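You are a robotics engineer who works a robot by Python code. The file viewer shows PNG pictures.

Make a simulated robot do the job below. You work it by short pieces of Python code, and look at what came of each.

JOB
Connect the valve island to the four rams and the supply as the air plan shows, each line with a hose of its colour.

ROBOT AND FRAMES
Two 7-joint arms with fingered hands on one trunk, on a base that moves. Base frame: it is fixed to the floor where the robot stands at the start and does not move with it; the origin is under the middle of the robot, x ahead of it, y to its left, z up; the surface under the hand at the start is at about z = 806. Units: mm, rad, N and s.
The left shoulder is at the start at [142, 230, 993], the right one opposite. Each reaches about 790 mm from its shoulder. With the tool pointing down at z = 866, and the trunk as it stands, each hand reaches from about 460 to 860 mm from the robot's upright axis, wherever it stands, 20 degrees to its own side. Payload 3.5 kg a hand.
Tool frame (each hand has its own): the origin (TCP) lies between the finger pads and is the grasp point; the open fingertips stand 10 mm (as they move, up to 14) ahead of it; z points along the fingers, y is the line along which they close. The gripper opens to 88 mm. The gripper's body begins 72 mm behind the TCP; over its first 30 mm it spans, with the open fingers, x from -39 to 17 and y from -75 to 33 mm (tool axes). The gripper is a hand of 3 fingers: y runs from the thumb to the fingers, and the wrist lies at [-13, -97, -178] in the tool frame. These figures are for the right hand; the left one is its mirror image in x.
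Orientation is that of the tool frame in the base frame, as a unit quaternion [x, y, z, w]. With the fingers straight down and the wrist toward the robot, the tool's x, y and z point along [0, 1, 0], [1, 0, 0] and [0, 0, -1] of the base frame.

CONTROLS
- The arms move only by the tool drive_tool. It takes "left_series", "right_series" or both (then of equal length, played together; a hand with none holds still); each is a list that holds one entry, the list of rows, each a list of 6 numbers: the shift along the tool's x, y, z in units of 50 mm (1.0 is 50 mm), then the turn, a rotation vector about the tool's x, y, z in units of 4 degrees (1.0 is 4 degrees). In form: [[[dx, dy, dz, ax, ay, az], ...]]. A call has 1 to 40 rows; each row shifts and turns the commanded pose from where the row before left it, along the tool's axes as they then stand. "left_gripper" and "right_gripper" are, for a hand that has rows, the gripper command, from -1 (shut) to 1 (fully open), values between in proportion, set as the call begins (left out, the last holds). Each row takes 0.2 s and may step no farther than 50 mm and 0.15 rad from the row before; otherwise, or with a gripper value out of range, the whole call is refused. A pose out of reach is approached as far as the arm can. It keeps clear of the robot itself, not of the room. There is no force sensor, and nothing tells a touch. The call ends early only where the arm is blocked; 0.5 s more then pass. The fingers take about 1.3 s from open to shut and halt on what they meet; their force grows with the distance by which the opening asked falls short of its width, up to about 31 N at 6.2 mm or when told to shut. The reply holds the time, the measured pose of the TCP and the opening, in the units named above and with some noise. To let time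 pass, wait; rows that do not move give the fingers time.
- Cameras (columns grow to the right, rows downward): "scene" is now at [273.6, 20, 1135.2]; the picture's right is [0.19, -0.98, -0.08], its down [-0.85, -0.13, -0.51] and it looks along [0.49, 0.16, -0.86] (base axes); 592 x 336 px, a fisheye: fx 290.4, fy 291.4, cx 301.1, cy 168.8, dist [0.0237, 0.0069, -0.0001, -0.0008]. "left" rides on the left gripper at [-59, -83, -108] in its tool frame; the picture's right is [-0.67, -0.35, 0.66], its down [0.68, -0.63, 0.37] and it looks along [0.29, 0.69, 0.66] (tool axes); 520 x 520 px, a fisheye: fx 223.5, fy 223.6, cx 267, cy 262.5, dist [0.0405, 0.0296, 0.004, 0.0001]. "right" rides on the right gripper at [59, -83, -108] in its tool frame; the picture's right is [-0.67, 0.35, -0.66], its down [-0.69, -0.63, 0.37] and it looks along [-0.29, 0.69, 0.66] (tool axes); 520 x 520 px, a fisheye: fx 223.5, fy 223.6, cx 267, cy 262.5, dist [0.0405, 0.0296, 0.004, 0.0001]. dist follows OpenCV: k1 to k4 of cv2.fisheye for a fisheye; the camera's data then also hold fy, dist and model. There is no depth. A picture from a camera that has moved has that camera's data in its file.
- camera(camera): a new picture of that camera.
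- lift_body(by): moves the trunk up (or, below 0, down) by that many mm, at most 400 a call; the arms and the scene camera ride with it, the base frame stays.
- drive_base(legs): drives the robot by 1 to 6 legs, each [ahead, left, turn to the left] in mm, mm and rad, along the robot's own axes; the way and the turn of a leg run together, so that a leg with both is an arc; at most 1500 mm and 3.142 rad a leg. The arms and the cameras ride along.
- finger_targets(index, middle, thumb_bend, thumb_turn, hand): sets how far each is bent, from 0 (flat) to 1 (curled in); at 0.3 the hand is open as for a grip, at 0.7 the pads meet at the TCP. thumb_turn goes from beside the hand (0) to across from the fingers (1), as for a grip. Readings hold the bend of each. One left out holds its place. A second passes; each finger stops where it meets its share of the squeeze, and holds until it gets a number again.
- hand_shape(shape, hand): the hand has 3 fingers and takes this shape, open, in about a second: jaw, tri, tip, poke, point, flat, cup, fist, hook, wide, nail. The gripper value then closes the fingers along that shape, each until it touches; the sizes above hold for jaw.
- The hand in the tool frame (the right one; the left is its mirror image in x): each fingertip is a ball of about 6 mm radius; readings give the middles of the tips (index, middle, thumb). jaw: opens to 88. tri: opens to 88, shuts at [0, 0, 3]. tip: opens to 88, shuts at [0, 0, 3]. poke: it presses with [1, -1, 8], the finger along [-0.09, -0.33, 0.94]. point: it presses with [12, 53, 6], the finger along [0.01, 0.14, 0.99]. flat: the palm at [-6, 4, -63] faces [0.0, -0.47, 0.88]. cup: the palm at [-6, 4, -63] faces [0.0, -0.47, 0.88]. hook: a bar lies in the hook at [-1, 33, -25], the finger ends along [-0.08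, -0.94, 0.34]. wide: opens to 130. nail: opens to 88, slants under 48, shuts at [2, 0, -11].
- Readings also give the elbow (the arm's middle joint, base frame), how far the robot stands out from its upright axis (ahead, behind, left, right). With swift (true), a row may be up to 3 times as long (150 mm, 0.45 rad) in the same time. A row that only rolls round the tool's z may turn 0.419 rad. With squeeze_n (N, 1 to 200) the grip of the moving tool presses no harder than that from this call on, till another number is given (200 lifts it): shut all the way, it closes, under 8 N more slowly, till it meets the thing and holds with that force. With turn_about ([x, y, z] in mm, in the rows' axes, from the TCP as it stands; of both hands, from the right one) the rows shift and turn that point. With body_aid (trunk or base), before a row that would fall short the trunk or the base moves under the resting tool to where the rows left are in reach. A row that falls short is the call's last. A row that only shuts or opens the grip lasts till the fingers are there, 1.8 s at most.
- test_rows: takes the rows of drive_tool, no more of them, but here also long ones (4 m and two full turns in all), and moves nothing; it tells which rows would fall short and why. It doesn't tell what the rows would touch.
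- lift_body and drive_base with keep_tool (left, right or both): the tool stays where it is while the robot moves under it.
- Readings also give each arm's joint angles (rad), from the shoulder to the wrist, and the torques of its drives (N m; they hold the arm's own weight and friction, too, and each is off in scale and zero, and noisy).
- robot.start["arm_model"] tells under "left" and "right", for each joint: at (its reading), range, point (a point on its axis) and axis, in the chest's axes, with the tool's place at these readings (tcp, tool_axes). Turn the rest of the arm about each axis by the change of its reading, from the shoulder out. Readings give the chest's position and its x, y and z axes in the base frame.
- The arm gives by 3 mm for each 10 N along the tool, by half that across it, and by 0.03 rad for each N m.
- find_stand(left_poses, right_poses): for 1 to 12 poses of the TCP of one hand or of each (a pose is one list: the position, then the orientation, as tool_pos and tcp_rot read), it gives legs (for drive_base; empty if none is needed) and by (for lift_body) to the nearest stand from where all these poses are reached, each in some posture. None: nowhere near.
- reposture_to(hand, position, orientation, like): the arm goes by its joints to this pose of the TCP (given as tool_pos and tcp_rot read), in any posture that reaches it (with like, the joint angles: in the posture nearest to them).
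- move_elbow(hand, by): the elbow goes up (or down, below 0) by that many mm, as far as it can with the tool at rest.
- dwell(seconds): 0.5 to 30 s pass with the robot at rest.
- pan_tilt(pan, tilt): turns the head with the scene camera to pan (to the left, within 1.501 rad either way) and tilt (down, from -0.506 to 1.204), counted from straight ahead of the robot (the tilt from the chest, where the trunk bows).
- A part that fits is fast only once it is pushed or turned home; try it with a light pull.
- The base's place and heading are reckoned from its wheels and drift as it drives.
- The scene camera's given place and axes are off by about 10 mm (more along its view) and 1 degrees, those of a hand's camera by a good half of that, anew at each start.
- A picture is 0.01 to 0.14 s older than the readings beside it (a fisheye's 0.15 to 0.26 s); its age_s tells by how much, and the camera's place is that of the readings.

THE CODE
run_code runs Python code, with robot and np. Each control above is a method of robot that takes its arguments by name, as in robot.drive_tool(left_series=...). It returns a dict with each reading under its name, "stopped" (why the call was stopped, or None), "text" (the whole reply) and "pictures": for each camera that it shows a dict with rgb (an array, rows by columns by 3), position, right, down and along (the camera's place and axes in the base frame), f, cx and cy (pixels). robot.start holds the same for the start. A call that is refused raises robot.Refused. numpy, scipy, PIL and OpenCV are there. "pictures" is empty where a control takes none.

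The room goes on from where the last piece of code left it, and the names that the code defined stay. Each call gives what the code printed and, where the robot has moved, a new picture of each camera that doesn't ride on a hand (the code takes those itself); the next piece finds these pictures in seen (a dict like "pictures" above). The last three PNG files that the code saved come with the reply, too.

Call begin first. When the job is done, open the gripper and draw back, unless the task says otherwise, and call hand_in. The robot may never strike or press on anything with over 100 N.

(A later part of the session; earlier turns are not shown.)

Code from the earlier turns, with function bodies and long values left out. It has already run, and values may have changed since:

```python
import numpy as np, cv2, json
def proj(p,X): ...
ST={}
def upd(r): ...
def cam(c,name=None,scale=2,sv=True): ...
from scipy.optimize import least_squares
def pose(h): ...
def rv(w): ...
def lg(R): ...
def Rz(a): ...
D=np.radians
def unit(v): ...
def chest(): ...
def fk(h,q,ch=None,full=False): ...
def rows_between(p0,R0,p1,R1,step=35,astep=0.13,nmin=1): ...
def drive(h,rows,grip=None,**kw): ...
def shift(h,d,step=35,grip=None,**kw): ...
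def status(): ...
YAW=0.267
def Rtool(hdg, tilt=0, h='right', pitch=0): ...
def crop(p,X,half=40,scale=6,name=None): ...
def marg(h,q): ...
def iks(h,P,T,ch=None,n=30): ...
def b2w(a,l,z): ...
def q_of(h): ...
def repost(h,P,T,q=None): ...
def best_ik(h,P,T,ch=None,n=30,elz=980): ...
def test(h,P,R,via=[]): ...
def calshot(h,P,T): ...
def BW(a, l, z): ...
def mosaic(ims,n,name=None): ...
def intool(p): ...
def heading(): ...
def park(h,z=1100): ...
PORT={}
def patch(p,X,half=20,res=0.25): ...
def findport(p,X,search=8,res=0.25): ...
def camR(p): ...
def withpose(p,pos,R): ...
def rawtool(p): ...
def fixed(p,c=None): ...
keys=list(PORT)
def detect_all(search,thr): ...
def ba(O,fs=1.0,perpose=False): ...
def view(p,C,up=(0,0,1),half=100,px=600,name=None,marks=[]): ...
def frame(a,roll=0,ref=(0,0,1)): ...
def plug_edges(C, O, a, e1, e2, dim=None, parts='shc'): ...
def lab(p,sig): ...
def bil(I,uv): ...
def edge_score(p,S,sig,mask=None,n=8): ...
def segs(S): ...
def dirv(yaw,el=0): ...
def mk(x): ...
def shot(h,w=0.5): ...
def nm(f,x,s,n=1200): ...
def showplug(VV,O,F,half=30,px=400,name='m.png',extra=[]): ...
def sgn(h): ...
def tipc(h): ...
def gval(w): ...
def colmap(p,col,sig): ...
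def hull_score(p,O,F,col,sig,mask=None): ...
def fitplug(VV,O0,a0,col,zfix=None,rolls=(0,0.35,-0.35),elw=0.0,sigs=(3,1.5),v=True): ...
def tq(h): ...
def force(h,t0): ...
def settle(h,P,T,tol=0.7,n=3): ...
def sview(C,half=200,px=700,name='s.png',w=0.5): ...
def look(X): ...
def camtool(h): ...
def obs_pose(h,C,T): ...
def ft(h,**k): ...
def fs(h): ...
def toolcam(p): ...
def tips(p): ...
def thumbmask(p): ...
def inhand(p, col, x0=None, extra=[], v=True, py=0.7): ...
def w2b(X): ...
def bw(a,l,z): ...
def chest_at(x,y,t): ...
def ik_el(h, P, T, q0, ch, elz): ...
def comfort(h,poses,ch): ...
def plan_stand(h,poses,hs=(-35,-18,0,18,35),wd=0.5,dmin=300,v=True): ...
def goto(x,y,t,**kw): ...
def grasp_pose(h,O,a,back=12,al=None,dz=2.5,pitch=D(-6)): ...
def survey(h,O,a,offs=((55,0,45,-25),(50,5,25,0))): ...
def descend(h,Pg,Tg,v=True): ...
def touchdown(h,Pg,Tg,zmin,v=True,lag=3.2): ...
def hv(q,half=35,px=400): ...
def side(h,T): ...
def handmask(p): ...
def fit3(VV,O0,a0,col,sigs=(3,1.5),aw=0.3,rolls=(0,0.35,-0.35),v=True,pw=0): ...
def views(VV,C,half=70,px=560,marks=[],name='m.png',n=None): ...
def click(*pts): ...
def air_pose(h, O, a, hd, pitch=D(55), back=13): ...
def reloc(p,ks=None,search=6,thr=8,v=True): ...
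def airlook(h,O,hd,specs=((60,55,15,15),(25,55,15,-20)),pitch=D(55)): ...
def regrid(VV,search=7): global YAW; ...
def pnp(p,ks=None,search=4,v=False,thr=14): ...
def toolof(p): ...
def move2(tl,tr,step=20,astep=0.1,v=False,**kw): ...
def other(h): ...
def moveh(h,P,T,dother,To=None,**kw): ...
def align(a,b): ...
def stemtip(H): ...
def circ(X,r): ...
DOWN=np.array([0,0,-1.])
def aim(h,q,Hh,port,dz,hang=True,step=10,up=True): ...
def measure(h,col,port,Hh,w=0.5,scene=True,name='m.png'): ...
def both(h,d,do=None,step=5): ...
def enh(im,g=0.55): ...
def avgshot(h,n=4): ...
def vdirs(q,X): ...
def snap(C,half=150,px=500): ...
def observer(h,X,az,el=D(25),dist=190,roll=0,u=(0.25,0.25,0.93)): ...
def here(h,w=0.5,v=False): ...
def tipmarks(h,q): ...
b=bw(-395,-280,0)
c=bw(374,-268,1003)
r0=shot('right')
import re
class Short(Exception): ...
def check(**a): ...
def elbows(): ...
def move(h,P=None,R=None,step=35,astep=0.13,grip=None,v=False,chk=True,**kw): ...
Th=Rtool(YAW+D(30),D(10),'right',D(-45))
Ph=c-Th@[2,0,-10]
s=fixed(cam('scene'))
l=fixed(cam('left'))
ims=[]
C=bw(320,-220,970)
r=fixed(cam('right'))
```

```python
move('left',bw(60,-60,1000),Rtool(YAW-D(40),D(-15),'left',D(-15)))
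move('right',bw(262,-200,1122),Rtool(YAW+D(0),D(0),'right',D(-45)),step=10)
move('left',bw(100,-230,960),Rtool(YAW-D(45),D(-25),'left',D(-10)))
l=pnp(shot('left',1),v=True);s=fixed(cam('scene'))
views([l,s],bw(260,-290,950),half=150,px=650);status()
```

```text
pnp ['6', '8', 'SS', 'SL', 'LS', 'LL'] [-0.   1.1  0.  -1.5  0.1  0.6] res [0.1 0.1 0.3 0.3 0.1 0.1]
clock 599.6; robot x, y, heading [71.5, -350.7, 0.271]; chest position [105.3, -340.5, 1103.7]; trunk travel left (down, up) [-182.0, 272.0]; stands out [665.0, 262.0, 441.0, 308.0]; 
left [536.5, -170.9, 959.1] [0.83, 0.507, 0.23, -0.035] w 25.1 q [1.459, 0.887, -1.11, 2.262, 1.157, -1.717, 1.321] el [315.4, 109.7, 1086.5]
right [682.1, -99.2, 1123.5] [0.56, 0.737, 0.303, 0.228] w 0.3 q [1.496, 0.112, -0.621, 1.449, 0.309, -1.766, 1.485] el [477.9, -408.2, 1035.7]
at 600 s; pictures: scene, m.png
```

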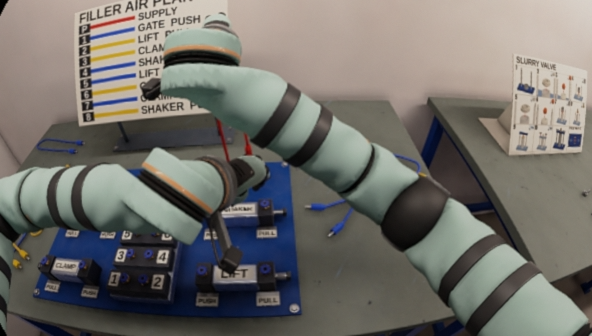

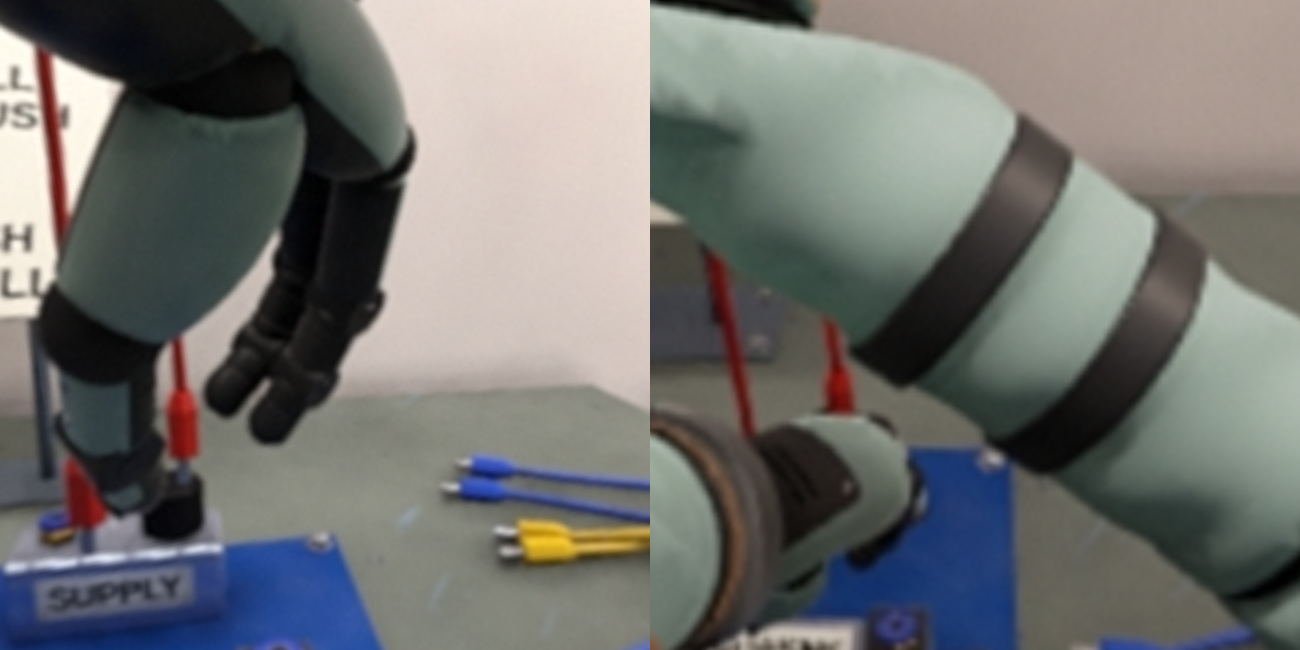

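```python
move('left',bw(30,-60,1000),Rtool(YAW-D(60),D(-25),'left',D(0)))
Th=Rtool(YAW+D(40),0,'right',D(-45))
move('right',bw(230,-200,1185),Th,step=15)
b=bw(-395,-130,0);goto(b[0],b[1],YAW)
move('right',bw(205,-45,1185),Th,step=15)
look(PORT['P'])
def ringpt(h):
    P,T=pose(h);return P+T@[2*sgn(h),-3,-17]
Rg=ringpt('right')+[0,0,-252]+20*dirv(YAW+D(130));print(w2b(Rg),Rg)
VV=airlook('left',Rg,YAW-D(75),pitch=D(50));regrid(VV);VV=[pnp(q,v=True) for q in VV]
views(VV,Rg,half=70,px=500,marks=[Rg]);status()
```

```text
base [31.9, -203.5, 0.266] want [30.42, -203.53, 0.27]
[179.8 -37.3   0. ] [560.2  38.  942.6]
regrid [1.  0.5 0.7] 15 res 0.54
pnp ['5', '6', '7', '8', 'P', 'SS', 'SL'] [ 1.6 -0.   0.1 -0.9 -0.8 -0.3] res [0.1 0.1 0.1 0.1 0.2 0.1 0.2]
pnp ['4', '5', '6', '7', '8', 'P', 'SS', 'LS'] [-0.5  0.2 -0.1  0.7 -0.2  0.8] res [0.  0.1 0.2 0.1 0.  0.1 0.1 0.1]
clock 615.1; robot x, y, heading [31.9, -203.8, 0.266]; chest position [65.6, -193.8, 1103.9]; trunk travel left (down, up) [-183.0, 272.0]; stands out [613.0, 262.0, 476.0, 332.0]; 
left [546.4, -20.1, 973.1] [0.936, 0.081, 0.341, -0.031] w 25.1 q [1.422, 1.011, -1.038, 2.009, 1.436, -0.955, -0.237] el [245.2, 281.9, 1091.8]
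right [586.6, 36.1, 1185.3] [0.276, 0.881, 0.367, 0.112] w 0.3 q [1.503, 0.466, -0.548, 1.723, 0.929, -1.248, 0.967] el [477.2, -353.8, 1065.3]
at 615 s; pictures: scene, m.png
```

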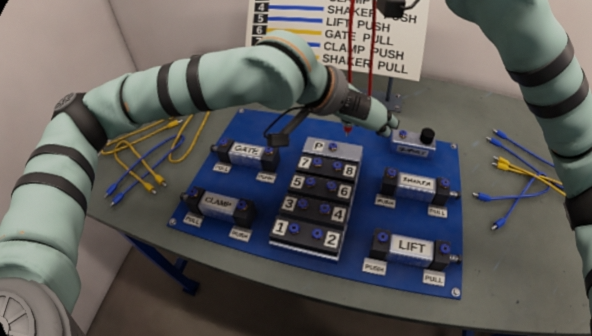

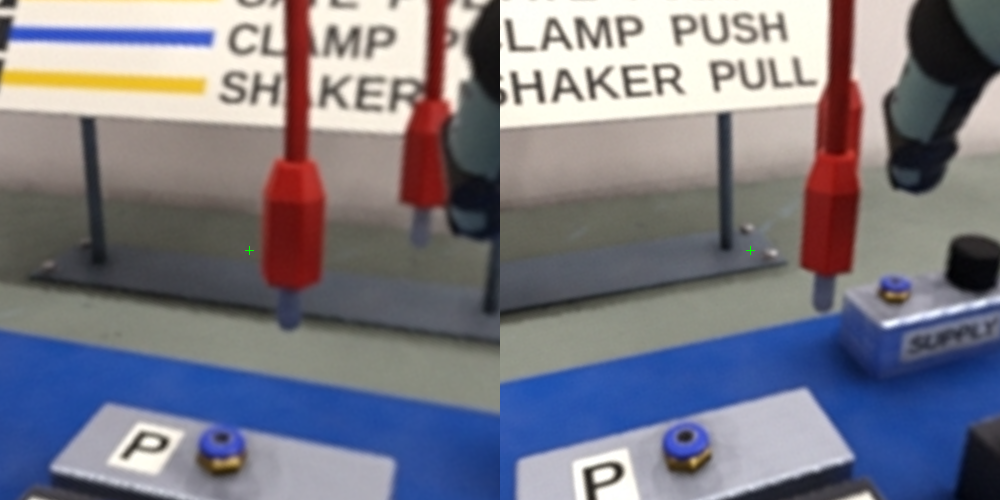

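```python
def airgrasp(h,O,a,hd,col,pitch=D(40),back=12.5,sq=10,opn=-0.35,dy=0):
    if ST[h+'_shape']!='tri':upd(robot.hand_shape(shape='tri',hand=h))
    Pg,Tg=air_pose(h,O,a,hd,pitch=pitch,back=back);sv=side(h,Tg);Pg=Pg+dy*Tg[:,1]
    move(h,Pg+50*sv+[0,0,5],Tg,grip=opn);move(h,Pg+18*sv,Tg,step=12)
    q,P=here(h);shift(h,Pg-P,step=8)
    q,P=here(h)
    if np.linalg.norm(Pg-P)>1.0:shift(h,Pg-P);q,P=here(h)
    print('grasp err',P-Pg,'n',q['npnp'])
    im0=view(q,O,half=25,px=400,marks=segs(plug_edges(q['position'],O,*frame(a,0,(1,0,0)))))
    drive(h,[[0]*6],-1,squeeze_n=sq);fs(h)
    q=pnp(shot(h));Hh=inhand(q,col,[9,-2,0,pitch*15,0,0])
    return q,Hh,[im0,Hh['im']]
O0=click((292,281),(826,269))
O,F=fit3(VV,O0,DOWN,'r');ims=showplug(VV,O,F,name=None)
q,Hh,i2=airgrasp('left',O,F[0],YAW-D(75),'r')
mosaic(ims+i2,4,'m.png');
```

```text
click [549.8  18.4 941.2] [0.3 0.3]
fit3 [549.3  18.6 943.2] a [-0.01, 0.01, -1.0] score 35.5
grasp err [-0.1  0.5 -0.4] n 9
left w 10.5 [0.66, 0.68, 0.63, 1.0] [[-6.9, 9.9, 3.0], [6.5, 7.3, 2.5], [0.0, -13.7, 2.0]]
inhand along 8.7 up -1.7 y 0.2 pitch 48.3 yaw 2.4 roll 12 score 23.9 tip [-17.5   0.7  20.5] w 10.7
at 624 s; pictures: scene, m.png
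```

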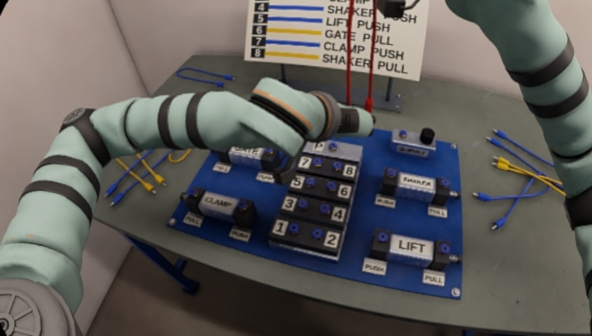

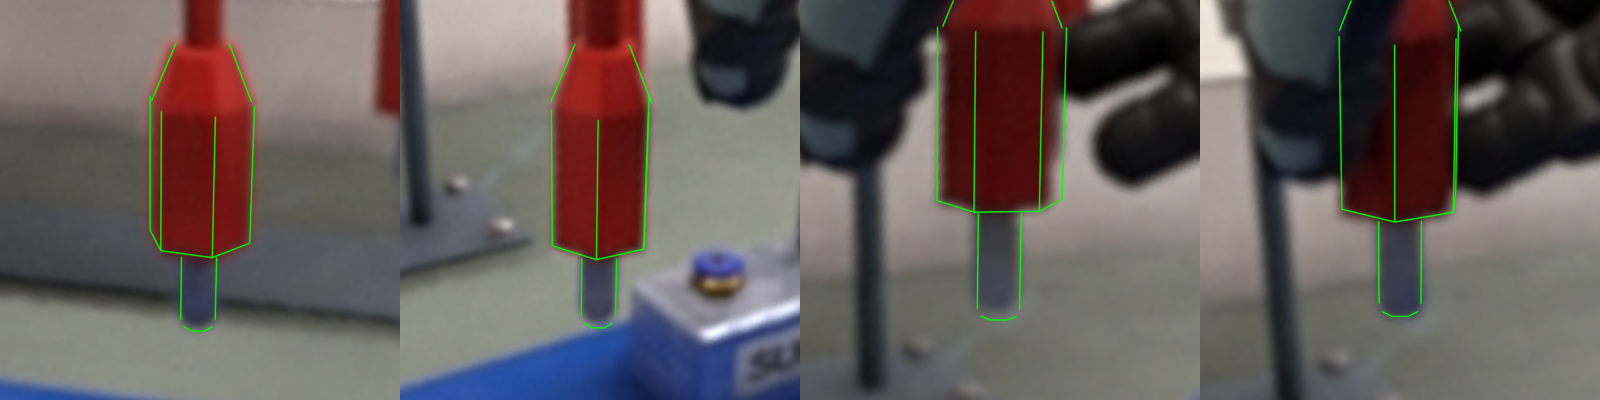

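```python
def move2(tl,tr,step=20,astep=0.1,v=False,**kw):
    tg={'left':tl,'right':tr};n=1
    for h,(P,T) in tg.items():
        p0,R0=pose(h);n=max(n,len(rows_between(p0,R0,np.array(P,float),R0 if T is None else T,step,astep)))
    a={}
    for h,(P,T) in tg.items():
        p0,R0=pose(h);a[h+'_series']=[rows_between(p0,R0,np.array(P,float),R0 if T is None else T,step,astep,nmin=n)]
    check(**a);upd(robot.drive_tool(**a,**kw));elbows()
    if v:
        for h,(P,T) in tg.items():print(h,'err',pose(h)[0]-P)
CUR={}
def meas(w=0.5,v=True):
    c=CUR;h=c['h'];q=pnp(shot(h,w),ks=[k for k in keys if k not in USED and (k!=c['port'] or c.get('far'))])
    Hh=inhand(q,c['col'],c['H']['x'],v=False);P,T=toolof(q);tw=P+T@stemtip(Hh);X=PORT[c['port']];fw,rt=vdirs(q,X);e=tw-X;x=Hh['x'];a=T@Hh['F'][0]
    c.update(q=q,H=Hh,e=e,fw=fw,rt=rt,el=np.arctan2(q['position'][2]-X[2],np.linalg.norm((q['position']-X)[:2])))
    if v:print('t%.0f n%d along %.1f up %.1f pitch %.0f yaw %.0f sc %.0f | lean fw %.0f rt %.0f | tip fw %.1f rt %.1f z %.1f'%(ST['clock'],q['npnp'],x[0],x[1],np.degrees(x[3]/15),np.degrees(x[4]/15),Hh['sc'],np.degrees(a@fw),np.degrees(a@rt),e@fw,e@rt,e[2]))
    return e
def pic(half=20,px=400,over=True):
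    c=CUR;X=PORT[c['port']];q=c['q'];P,T=toolof(q)
    mk=[circ(X,3.5)]+segs(plug_edges(q['position'],P+T@c['H']['O'],*[T@f for f in c['H']['F']],parts='sh'))
    a=enh(view(q,X+[0,0,8],half=half,px=px),0.65)
    if over:
        b=view(q,X+[0,0,8],half=half,px=px,marks=mk);m=(b[...,1]>200)&(b[...,0]<60);a[m]=(0.5*a[m]+[0,127,0]).astype(np.uint8)
    return a
def goal(dz,up=True,follow=(0,0,1),step=10):
    # bring the stem's tip dz over the port; CUR['d'] = how much farther along the ray the tip truly is
    c=CUR;h=c['h'];q=c['q'];P,T=toolof(q);P0,T0=pose(h);tt=stemtip(c['H']);ct=camtool(h)[0];tt=tt+c['d']*unit(tt-ct)
    a=unit(tt-(c['H']['O']-12*c['H']['F'][0])) if c.get('leanfix',True) else c['H']['F'][0]
    dR=align(T@a,DOWN) if up else np.eye(3);X=PORT[c['port']]+[0,0,dz]
    d=X-dR@T@tt-P;dt=X-(P+T@tt)
    if c['hang']:moveh(h,P0+d,dR@T0,dt*np.array(follow),step=step,astep=0.08)
    else:move(h,P0+d,dR@T0,step=step,astep=0.08)
def down(dz,step=3):
    h=CUR['h']
    if CUR['hang']:both(h,[0,0,-dz],step=step)
    else:shift(h,[0,0,-dz],step=step)
def probe(depth=7):
    c=CUR;h=c['h']
    for i in range(3):
        el=c['el'];ef=c['e']@c['fw']+c['d']*np.cos(el);ez=c['e'][2]-c['d']*np.sin(el)
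        if abs(ef)<0.8 and abs(c['e']@c['rt'])<0.6 and ez<5.5:break
        goal(3,up=(i==0));meas()
    el=c['el'];ef=c['e']@c['fw']+c['d']*np.cos(el);ez=c['e'][2]-c['d']*np.sin(el)
    im=[pic()];c['t0']=tq(h);z0=pose(h)[0][2];c['z0']=z0-ez
    e=-(ef*c['fw']+(c['e']@c['rt'])*c['rt']);shift(h,e) if np.linalg.norm(e)>0.5 else None
    down(ez+depth);c['zc']=-depth;meas()
    print('probe: hand z %.1f'%(pose(h)[0][2]-c['z0']),'F',force(h,c['t0']),'depth if on top %.1f'%(c['e'][2]/np.sin(c['el'])))
    return im+[pic(),pic(14,over=False)]
USED=set()
def start(h,port,col,q,Hh,hang):
    CUR.clear();CUR.update(h=h,port=port,col=col,q=q,H=Hh,hang=hang,d=0.,far=True)
start('left','P','r',q,Hh,True)
goal(22,follow=(1,1,1),step=15);meas();CUR['far']=False
ims=probe();mosaic(ims,3,'m.png');
```

```text
t628 n7 along 8.9 up -2.4 pitch 51 yaw 3 sc 26 | lean fw 3 rt -1 | tip fw 2.4 rt -0.3 z 22.0
t632 n7 along 9.0 up -2.4 pitch 52 yaw 3 sc 26 | lean fw -0 rt -1 | tip fw -0.9 rt 0.2 z 2.9
t635 n7 along 9.0 up -2.4 pitch 55 yaw 6 sc 25 | lean fw 4 rt -0 | tip fw 2.5 rt -0.0 z 3.6
t638 n7 along 8.9 up 0.9 pitch 61 yaw -1 sc 25 | lean fw 5 rt -9 | tip fw -2.0 rt -1.4 z 2.4
t643 n7 along 7.5 up 0.7 pitch 69 yaw 5 sc 24 | lean fw 14 rt -9 | tip fw 3.5 rt -0.1 z -2.7
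probe: hand z -5.6 F [-1.   0.3 -4.8] depth if on top -6.3
at 643 s; pictures: scene, m.png
```

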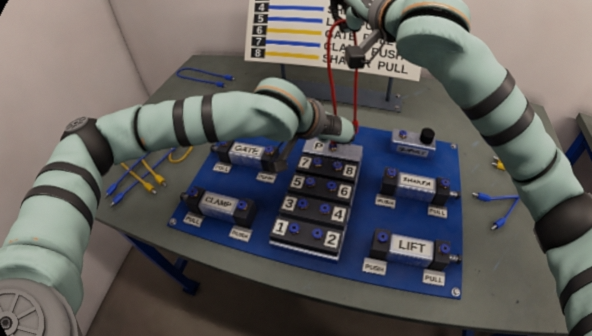

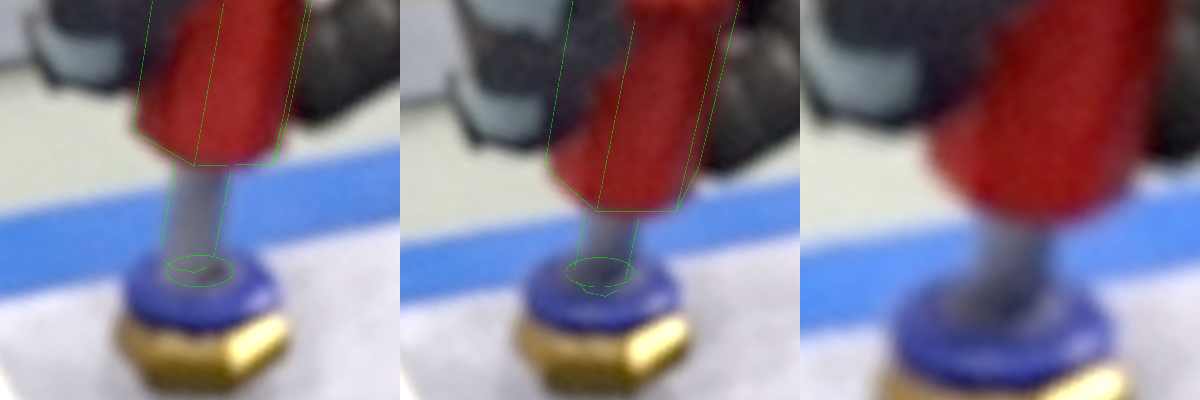

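```python
def straighten(frac=1.0):
    c=CUR;h=c['h'];P,T=toolof(c['q']);P0,T0=pose(h);X=PORT[c['port']]
    tt=T.T@(X-P);g=tipc(h)+[0,0,0];a=c['H']['F'][0]
    dR=rv(lg(align(T@a,DOWN))*frac);move(h,P0+(X-dR@(X-P))-P,dR@T0,step=4,astep=0.07)
    c['z0']+=pose(h)[0][2]-P0[2]
def push(zend=-24,sq=20,fmax=23,v=True):
    c=CUR;h=c['h'];out=[]
    while c['zc']>zend:
        if c['zc']<-9.5 and not c.get('sq'):drive(h,[[0]*6],-1,squeeze_n=sq);c['sq']=1
        if c['zc']>-13:down(3)
        else:shift(h,[0,0,-3])
        c['zc']-=3;F_=force(h,c['t0']);z=pose(h)[0][2]-c['z0']
        if v:print('zc',c['zc'],'z %.1f'%z,'F',F_)
        c['q']=fixed(cam(h));out.append(pic(over=False,px=300))
        if F_[2]<-fmax:break
    return out
shift('right',[0,0,6]);straighten(0.85)
ims=push(-22);meas();mosaic(ims+[pic(px=300)],6,'m.png');
```

```text
zc -10 z -7.2 F [ 0.1  0.4 -4.9]
zc -13 z -10.3 F [ 1.9  1.1 -5.2]
zc -16 z -10.5 F [ 5.  -1.7 -9.9]
zc -19 z -10.6 F [  4.1  -3.9 -17.7]
zc -22 z -13.0 F [  4.9  -4.6 -20.1]
t652 n7 along 5.8 up 2.3 pitch 70 yaw 2 sc 21 | lean fw 1 rt -4 | tip fw 1.1 rt 0.7 z -10.4
at 652 s; pictures: scene, m.png
```

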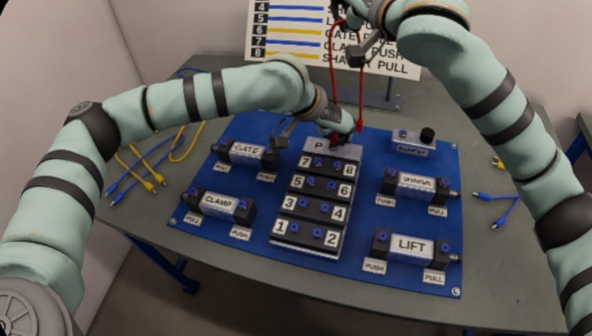

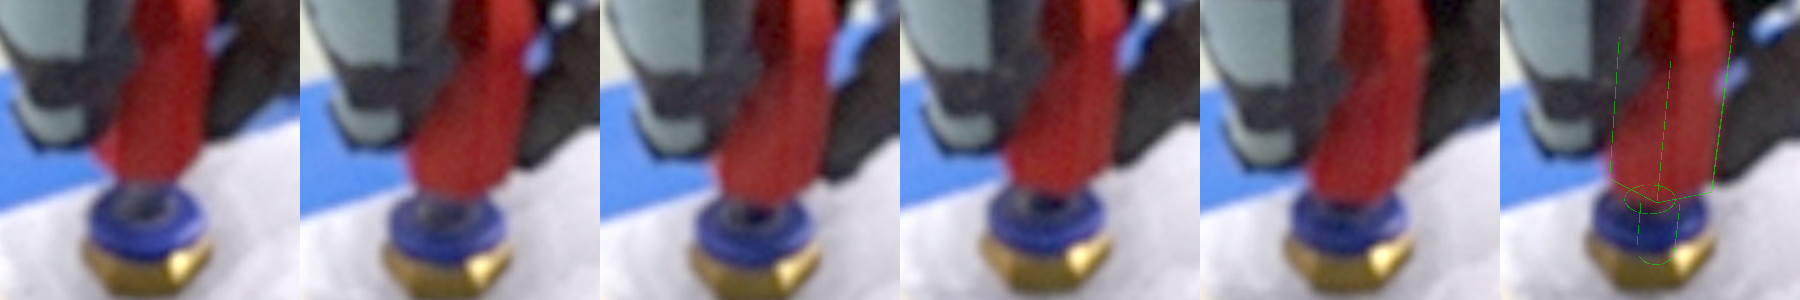

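```python
c=CUR
shift('left',-1.5*c['rt']+[0,0,4]);drive('left',[[0]*6],-1,squeeze_n=200);fs('left')
shift('left',[0,0,-10],step=10);print('z %.1f'%(pose('left')[0][2]-c['z0']),force('left',c['t0']));fs('left')
shift('left',[0,0,8],step=10);c['zc']=-20
print('z %.1f'%(pose('left')[0][2]-c['z0']),force('left',c['t0']))
meas();mosaic([pic(),pic(over=False),pic(45,over=False)],3,'m.png');
```

```text
left w 2.2 [0.65, 0.73, 0.67, 1.0] [[-8.8, 11.0, 4.5], [7.6, -2.1, 0.0], [-0.5, -7.0, 0.9]]
z -17.3 [  2.7  -4.6 -22.6]
left w 1.6 [0.66, 0.73, 0.67, 1.0] [[-8.8, 9.4, 2.7], [7.7, -2.7, 0.0], [1.0, -7.3, 1.3]]
z -16.2 [ 0.3 -0.3 -5.6]
t658 n7 along 6.7 up 2.1 pitch 65 yaw 2 sc 19 | lean fw -3 rt -1 | tip fw -0.2 rt 1.3 z -14.9
at 657 s; pictures: scene, m.png
```

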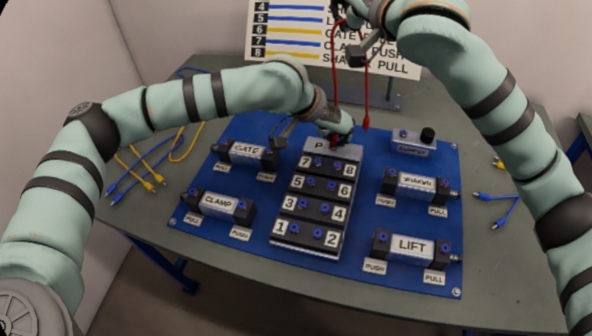

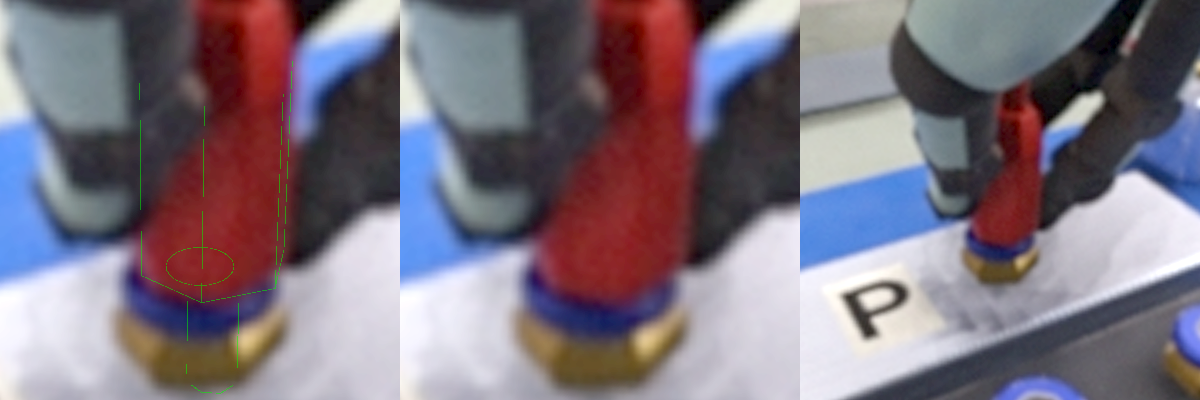

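```python
ims=[]
for i in range(4):
    shift('left',[0,0,2.5]);F_=force('left',c['t0']);print('z %.1f'%(pose('left')[0][2]-c['z0']),F_)
    c['q']=shot('left');ims.append(pic(over=False,px=300))
    if F_[2]>7:break
shift('left',[0,0,-3]);fs('left')
mosaic(ims,4,'m.png');
```

```text
z -15.8 [ 1.9 -0.9 -1. ]
z -15.1 [1.6 0.3 4.5]
z -14.6 [0.4 2.5 9.5]
left w 0.2 [0.63, 0.74, 0.68, 1.0] [[-8.2, 10.5, 4.4], [7.4, -4.0, 0.7], [0.7, -6.9, 1.9]]
at 663 s; pictures: scene, m.png
```

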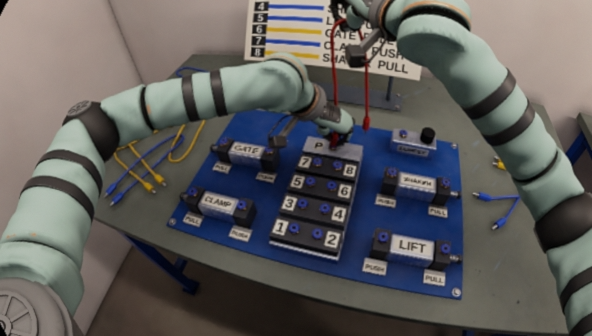

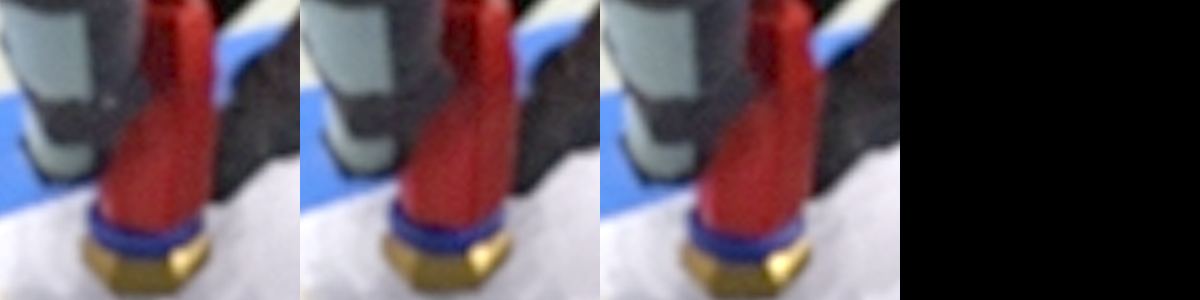

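```python
def letgo(h,opn=-0.35,back=55):
    drive(h,[[0]*6],opn,squeeze_n=10);P,T=pose(h);sv=side(h,T)
    move(h,P+20*sv+[0,0,8],T,step=10);move(h,P+back*sv+[0,0,35],T,step=15)
letgo('left');USED.add('P')
rp=ringpt('right');print(rp-PORT['P'],w2b(rp))
t0=tq('right');shift('right',Rz(YAW)@[0,-35,-3],step=8);print(force('right',t0))
Fg=ringpt('right')+[0,0,-225]+45*dirv(YAW-D(60));print(Fg)
VV=airlook('left',Fg+[0,0,15],YAW-D(50),specs=((80,45,15,12),(50,45,15,-20)),pitch=D(50));VV=[pnp(q,ks=[k for k in keys if k not in USED],v=True) for q in VV]
views(VV,Fg,half=80,px=550,marks=[Fg]);
```

```text
[ 26.5   6.3 258.1] [226.5 -21.4   0. ]
[-0.5 -2.4 -0.2]
[642.7  -0.1 892.5]
Traceback (most recent call last):
  File "code92", line 9, in <module>
    VV=airlook('left',Fg+[0,0,15],YAW-D(50),specs=((80,45,15,12),(50,45,15,-20)),pitch=D(50));VV=[pnp(q,ks=[k for k in keys if k not in USED],v=True) for q in VV]
  File "code59", line 8, in airlook
    move(h,P+ds*side(h,T)+dy*unit(T[:,1]*[1,1,0])+[0,0,dz],T,v=False,step=30);q=shot(h);q['mask']=handmask(q);VV.append(q)
    ~~~~^^^^^^^^^^^^^^^^^^^^^^^^^^^^^^^^^^^^^^^^^^^^^^^^^^^^^^^^^^^^^^^^^^^^^
  File "code83", line 16, in move
    if chk:check(**{h+'_series':[rows]})
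           ~~~~~^^^^^^^^^^^^^^^^^^^^^^^^
  File "code83", line 8, in check
    if not m or max(m)>2.5 or max(r_)>0.03:raise Short(t.split('\n')[0][:400])
                                           ^^^^^^^^^^^^^^^^^^^^^^^^^^^^^^^^^^^
Short: left hand would fall short: row 3, 4, 5, 6 (row 3: the arm would meet the other arm; short by 20.0 mm and 0.087 rad; the last pose is in reach with the trunk moved by 50.0 mm; with body_aid the robot looks for a place from which the rows are in reach)
at 671 s; pictures: scene
```

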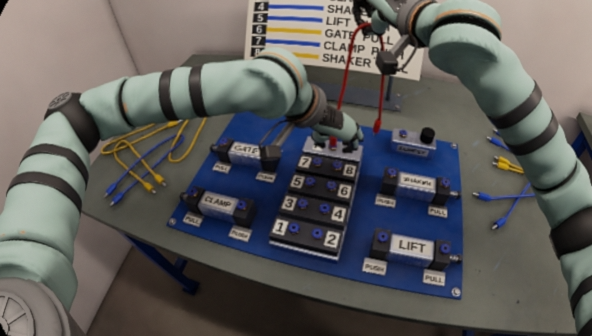

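```python
def ringto(h,X,T,step=10):
    move(h,np.array(X,float)-T@[2*sgn(h),-3,-17],T,step=step,astep=0.08)
ringto('right',bw(205,-70,1113),Rtool(YAW+D(70),D(15),'right',D(-35)))
def free():return [k for k in keys if k not in USED]
Fg=ringpt('right')+[0,0,-225]+45*dirv(YAW-D(45));print(Fg,w2b(Fg))
VV=airlook('left',Fg+[0,0,15],YAW-D(60),specs=((80,35,15,5),(55,45,15,-25)),pitch=D(50));VV=[pnp(q,ks=free(),v=True) for q in VV]
views(VV,Fg,half=80,px=550,marks=[Fg]);
```

```text
[633.1  -7.6 888.4] [ 236.9 -101.1    0. ]
pnp ['8', 'SS', 'SL'] [-0.1 -0.6 -0.1  1.3  0.   1.3] res [0.  0.3 0.3]
pnp ['8', 'SS', 'SL', 'LL'] [ 1.2 -1.   0.1  0.2 -0.9 -0.8] res [0.1 0.3 0.5 0.4]
at 680 s; pictures: scene, m.png
```

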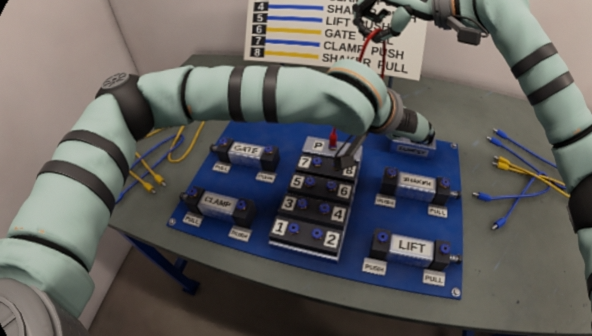

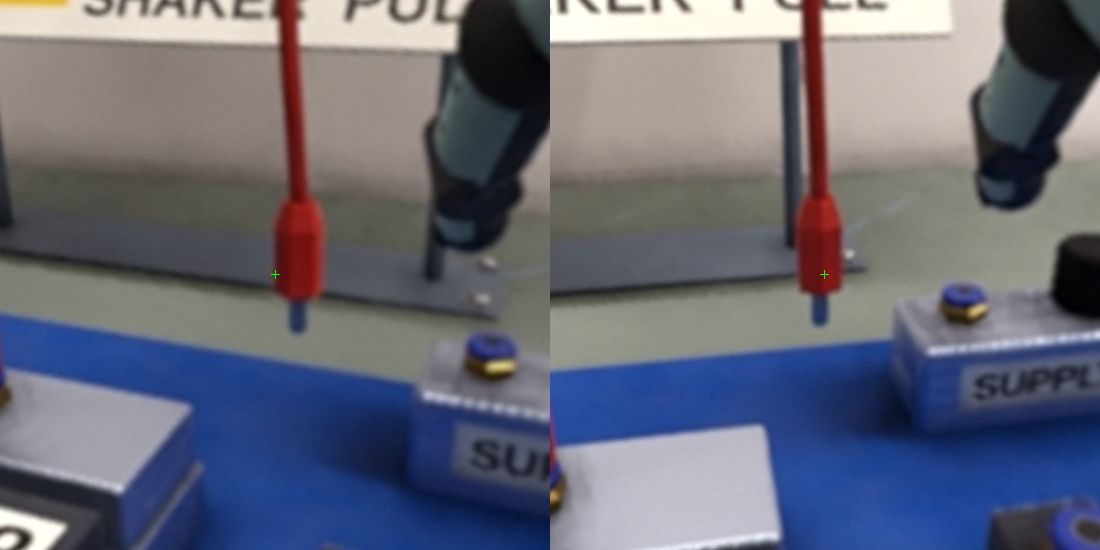

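```python
O0=click((299,295),(821,290))
O,F=fit3(VV,O0,DOWN,'r');ims=showplug(VV,O,F,name=None)
q,Hh,i2=airgrasp('left',O,F[0],YAW-D(60),'r',pitch=D(48),back=13.5)
shift('left',[0,0,12])
q=pnp(shot('left',2),ks=free());Hh=inhand(q,'r',Hh['x']);fs('left')
mosaic(ims[:1]+i2+[Hh['im']],4,'m.png');
```

```text
click [650.7  -4.9 874.7] [0.2 0.2]
fit3 [651.6  -4.3 876.4] a [-0.0, -0.01, -1.0] score 39.0
grasp err [-0.5  0.3 -0.2] n 3
left w 7.4 [0.67, 0.69, 0.64, 1.0] [[-7.0, 8.4, 4.1], [7.0, 8.8, 3.3], [-0.3, -13.5, 3.4]]
inhand along 8.5 up -1.1 y 0.0 pitch 63.0 yaw 0.9 roll -39 score 24.1 tip [-13.7  -2.2  24. ] w 5.8
inhand along 9.5 up -0.7 y 0.1 pitch 65.2 yaw -0.5 roll -38 score 22.2 tip [-13.2  -2.7  24.2] w 6.3
left w 6.3 [0.67, 0.69, 0.65, 1.0] [[-7.1, 7.7, 3.6], [7.3, 6.9, 3.4], [-0.9, -13.0, 1.6]]
at 694 s; pictures: scene, m.png
```

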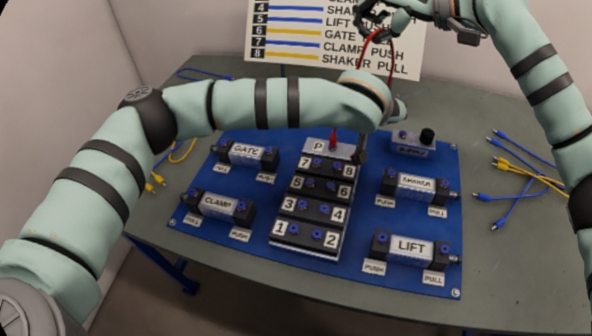

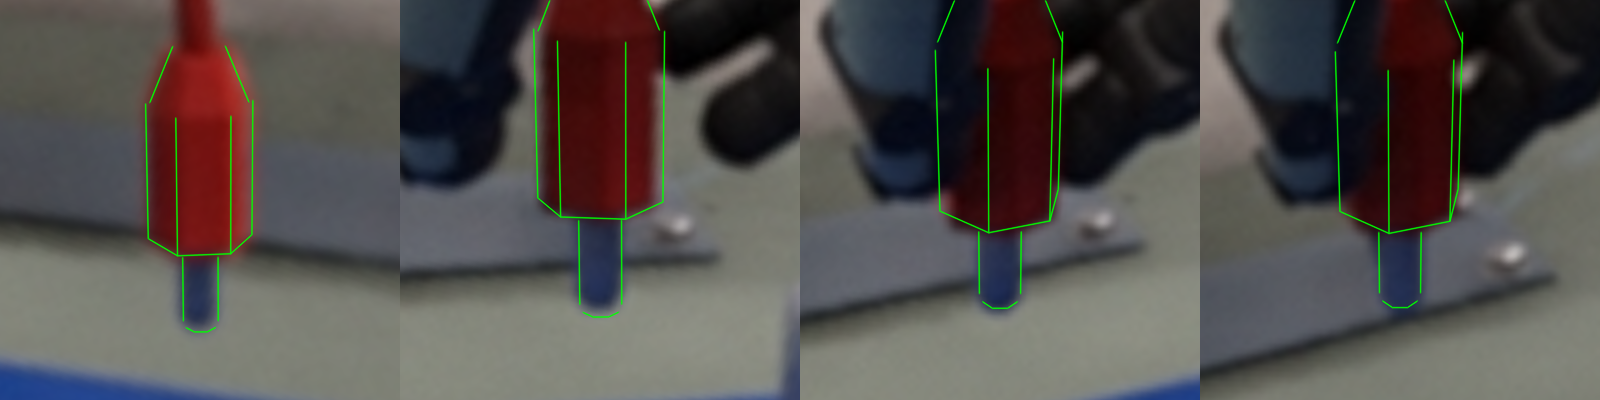

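```python
def unhook(h):
    drive(h,[[0]*6],0.15);P,T=pose(h);move(h,P-55*T[:,2]-12*T[:,1]+[0,0,15],T,step=14)
unhook('right')
move('right',pose('right')[0]+Rz(YAW)@[-60,-200,0],grip=-1)
start('left','SUP','r',q,Hh,False);CUR['q']=pnp(shot('left'),ks=free())
goal(22)
Po,To=observer('right',PORT['SUP']+[0,0,15],YAW+D(50),D(25),200)
print(w2b(Po),Po,comfort('right',[(Po,To)],chest()))
move('right',Po,To);status()
meas();r=pnp(shot('right',0),ks=free(),v=True)
def totool(r,q):
    P,T=toolof(q);k=withpose(r,T.T@(r['position']-P),T.T@camR(r));return k
H2=inhand(CUR['q'],'r',CUR['H']['x'],extra=[totool(r,CUR['q'])],py=2);print(stemtip(CUR['H']),stemtip(H2))
P,T=toolof(CUR['q'])
def wsegs(H,P,T,r):return segs(plug_edges(r['position'],P+T@H['O'],*[T@f for f in H['F']]))
mosaic([view(r,PORT['SUP']+[0,0,28],half=35,px=500,marks=wsegs(k,P,T,r)) for k in(CUR['H'],H2)]+[cv2.resize(H2['im'],(500,500))],3,'m.png');
```

```text
[ 311.3 -261.9    0. ] [ 747.7 -142.7  973. ] (np.float64(2.920087484884747), [array([ 1.1,  0.9, -0.9,  1.5,  0.3, -0. ,  0.8])])
LOW ELBOW right [414.7, -474.2, 922.8]
clock 706.4; robot x, y, heading [31.9, -203.8, 0.266]; chest position [65.0, -195.0, 1104.1]; trunk travel left (down, up) [-183.0, 272.0]; stands out [715.0, 262.0, 318.0, 435.0]; 
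left [694.9, -53.4, 907.0] [0.9, 0.379, 0.201, -0.075] w 4.4 q [1.604, 0.466, -1.204, 1.159, 1.312, -1.04, 0.246] el [341.8, 140.7, 1081.5]
right [747.6, -142.3, 971.8] [0.245, 0.866, 0.385, 0.206] w 0.0 q [0.876, 0.579, -0.26, 1.48, 1.365, -0.555, -0.469] el [414.7, -474.2, 922.8]
t707 n3 along 9.0 up -1.0 pitch 66 yaw -1 sc 28 | lean fw 0 rt -0 | tip fw 2.5 rt -2.1 z 21.0
pnp: few 1
inhand along 9.2 up -0.9 y 0.3 pitch 65.2 yaw -2.1 roll -47 score 54.0 tip [-13.5  -2.6  25.7] w 4.4
[-13.7  -2.4  26.6] [-13.9  -2.6  26.6]
at 707 s; pictures: scene, m.png
```

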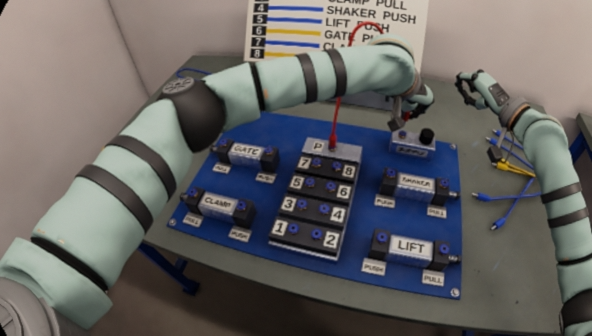

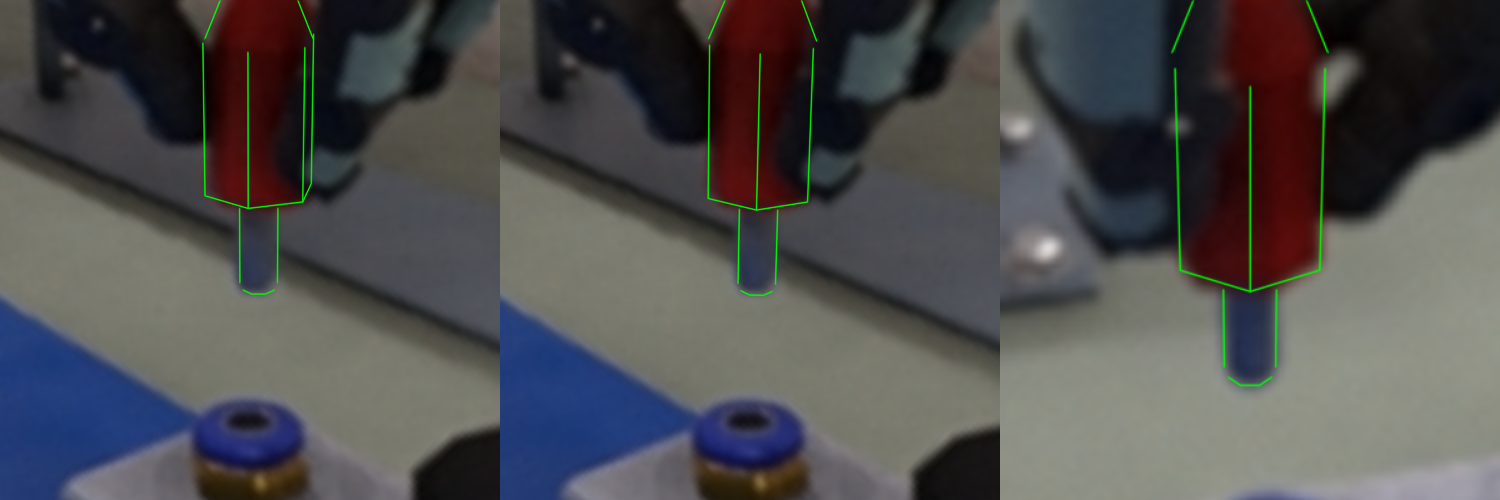

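```python
def pnp(p,ks=None,search=4,v=False,thr=14,nmin=1):
    R=reloc(p,ks or free(),search=search,thr=thr,v=False)
    if len(R)<nmin:
        if v:print('pnp: few',len(R))
        q=dict(p);q['npnp']=0;return q
    X=np.array([PORT[k] for k in R]);U=np.array([R[k][0] for k in R]);W=np.array([np.clip(R[k][1]/50,0.3,1) for k in R]);R0=camR(p)
    def mkp(x):return withpose(p,p['position']+x[:3],R0@rv(x[3:]/1000))
    s=least_squares(lambda x:np.r_[((proj(mkp(x),X)-U)*W[:,None]).ravel(),0.2*x[:3]/0.9,0.2*x[3:]/1.5],np.zeros(6),loss='cauchy',f_scale=0.5)
    q=mkp(s.x);q['npnp']=len(R)
    if v:print('pnp',list(R),s.x,'res',np.round(np.linalg.norm(proj(q,X)-U,axis=1),1))
    return q
def inhand_fast(p,col,H0,extra=[],py=0.7):
    h=p['cam'];s=sgn(h);q=toolcam(p);q['mask']=thumbmask(p);tp=tips(p);mid=(tp[0]+tp[2])/2
    def un(x):
        al=x[3]/15;a0=np.array([s*np.cos(al),0,np.sin(al)]);up=np.array([s*np.sin(al),0,-np.cos(al)])
        a=unit(a0+np.array([0,x[4]/15,0]));return mid+x[1]*up+np.array([0,x[2],0])+x[0]*a,frame(a,x[5]/8,up)
    x0=H0['x']
    def mkf(sig):
        def f(x):
            O,F=un(x);sc=0
            for k in [q]+extra:
                m=k.get('mask');S=plug_edges(k['position'],O,*F,parts='h');S2=plug_edges(k['position'],O,*F,parts='s')
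                sc+=hull_score(k,O,F,col,sig,m)+0.7*edge_score(k,S,sig,m)+0.6*edge_score(k,S2,sig,m)
            return -sc+0.3*(x[2]/py)**2+0.3*(x[4]/(1.5 if extra else 0.9))**2+0.3*((x[1]+1.5)/4)**2
        return f
    x=nm(mkf(1.2),x0.copy(),1.0,110);f=mkf(0.6);x=nm(f,x,0.6,220);O,F=un(x)
    return dict(O=O,F=F,x=x,sc=-f(x))
def meas(w=0.5,v=True):
    c=CUR;h=c['h'];ks=[k for k in free() if k!=c['port'] or c.get('far')];q=shot(h,w);ex=[]
    r=fixed(cam(other(h))) if c.get('obs') else None
    q=pnp(q,ks=ks)
    if r is not None:
        if c.get('far') or 'rpose' not in c:r=pnp(r,ks=ks);c['rpose']=(r['position'],camR(r))
        else:r=withpose(r,*c['rpose'])
        c['r']=r;ex=[totool(r,q)]
    Hh=inhand_fast(q,c['col'],c['H'],ex,2 if ex else 0.7);P,T=toolof(q);tw=P+T@stemtip(Hh);X=PORT[c['port']];fw,rt=vdirs(q,X);e=tw-X;x=Hh['x'];a=T@Hh['F'][0]
    c.update(q=q,H=Hh,e=e,fw=fw,rt=rt,el=np.arctan2(q['position'][2]-X[2],np.linalg.norm((q['position']-X)[:2])))
    if v:print('t%.0f n%d along %.1f up %.1f pitch %.0f yaw %.0f sc %.0f | lean fw %.0f rt %.0f | tip fw %.1f rt %.1f z %.1f'%(ST['clock'],q['npnp'],x[0],x[1],np.degrees(x[3]/15),np.degrees(x[4]/15),Hh['sc'],np.degrees(a@fw),np.degrees(a@rt),e@fw,e@rt,e[2]))
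    return e
def opic(half=20,px=400):return enh(view(CUR['r'],PORT[CUR['port']]+[0,0,8],half=half,px=px),0.65)
def probe(depth=7,n=2):
    c=CUR;h=c['h']
    for i in range(n):
        el=c['el'];ef=c['e']@c['fw']+c['d']*np.cos(el);ez=c['e'][2]-c['d']*np.sin(el)
        if abs(ef)<2 and abs(c['e']@c['rt'])<1.5 and ez<6.5:break
        goal(4,up=(i==0));meas()
    el=c['el'];ef=c['e']@c['fw']+c['d']*np.cos(el);ez=c['e'][2]-c['d']*np.sin(el)
    im=[pic()];c['t0']=tq(h);z0=pose(h)[0][2];c['z0']=z0-ez
    e=-(ef*c['fw']+(c['e']@c['rt'])*c['rt']);shift(h,e) if np.linalg.norm(e)>0.5 else None
    down(ez+depth);c['zc']=-depth;meas();c['hz']=pose(h)[0][2]-c['z0']
    print('probe: hand z %.1f'%c['hz'],'F',force(h,c['t0']),'depth if on top %.1f'%(c['e'][2]/np.sin(c['el'])))
    return im+[pic(),pic(14,over=False)]+([opic(14)] if c.get('obs') else [])
def drivehome(zend=-23):
    c=CUR;h=c['h']
    down(c['zc']+13,step=4);c['zc']=-13
    drive(h,rows_between(*pose(h),pose(h)[0]+[0,0,-1],pose(h)[1]),-1,squeeze_n=200)
    shift(h,[0,0,zend+14],step=5);print('home: z %.1f'%(pose(h)[0][2]-c['z0']),'F',force(h,c['t0']))
    shift(h,[0,0,7],step=10);meas();fs(h)
    return [pic(),pic(over=False)]+([opic()] if c.get('obs') else [])
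CUR['H']=H2;CUR['obs']=True;meas(0);CUR['far']=False
ims=probe();mosaic(ims,4,'m.png');
```

```text
t707 n3 along 9.5 up -1.1 pitch 65 yaw -2 sc 54 | lean fw -1 rt -1 | tip fw 2.4 rt -2.2 z 20.5
LOW ELBOW right [409.8, -473.5, 916.5]
t708 n2 along 9.4 up -1.1 pitch 65 yaw -2 sc 56 | lean fw -1 rt -0 | tip fw -0.8 rt 0.6 z 3.6
t710 n2 along 9.6 up -0.9 pitch 68 yaw -1 sc 50 | lean fw 3 rt -1 | tip fw 1.1 rt -0.6 z -4.0
probe: hand z -5.4 F [-0.   0.6 -3.6] depth if on top -7.3
at 710 s; pictures: scene, m.png
```

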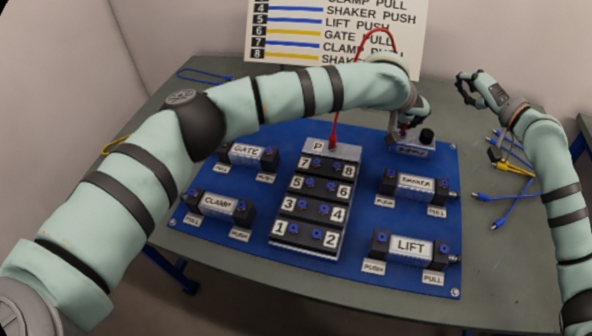

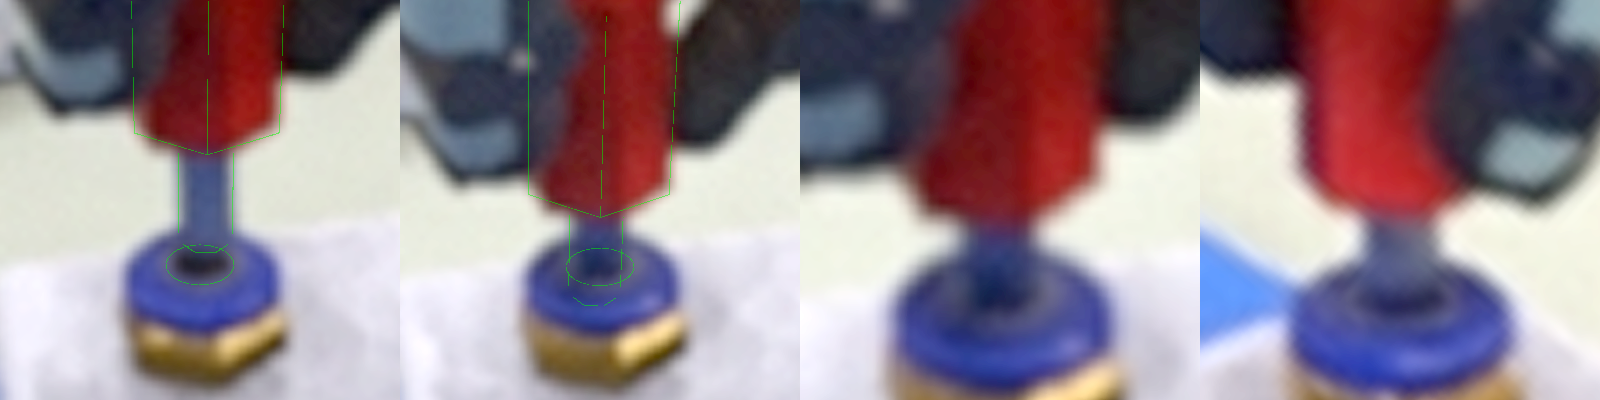

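```python
def pulltest(fmax=6):
    c=CUR;h=c['h'];n=0
    for i in range(5):
        shift(h,[0,0,2.5]);n+=1;F_=force(h,c['t0']);print(' pull z %.1f'%(pose(h)[0][2]-c['z0']),'Fz %.1f'%F_[2],end=';')
        if F_[2]>fmax:break
    meas();im=pic(over=False);shift(h,[0,0,-2.5]);return [im]
ims=drivehome()
if CUR['e'][2]<-13.3:ims+=pulltest()
mosaic(ims,4,'m.png');
```

```text
home: z -17.5 F [ -0.    0.7 -12.7]
t714 n2 along 9.4 up -0.1 pitch 73 yaw -2 sc 50 | lean fw 5 rt -5 | tip fw 1.8 rt -0.8 z -13.8
left w 2.7 [0.67, 0.7, 0.65, 1.0] [[-8.2, 6.7, 5.1], [7.3, 5.0, 2.7], [-1.1, -11.0, 2.1]]
 pull z -14.8 Fz 4.1; pull z -13.6 Fz 10.9;t716 n2 along 10.8 up -0.2 pitch 74 yaw -2 sc 46 | lean fw 6 rt -6 | tip fw 1.9 rt -1.1 z -13.6
at 717 s; pictures: scene, m.png
```

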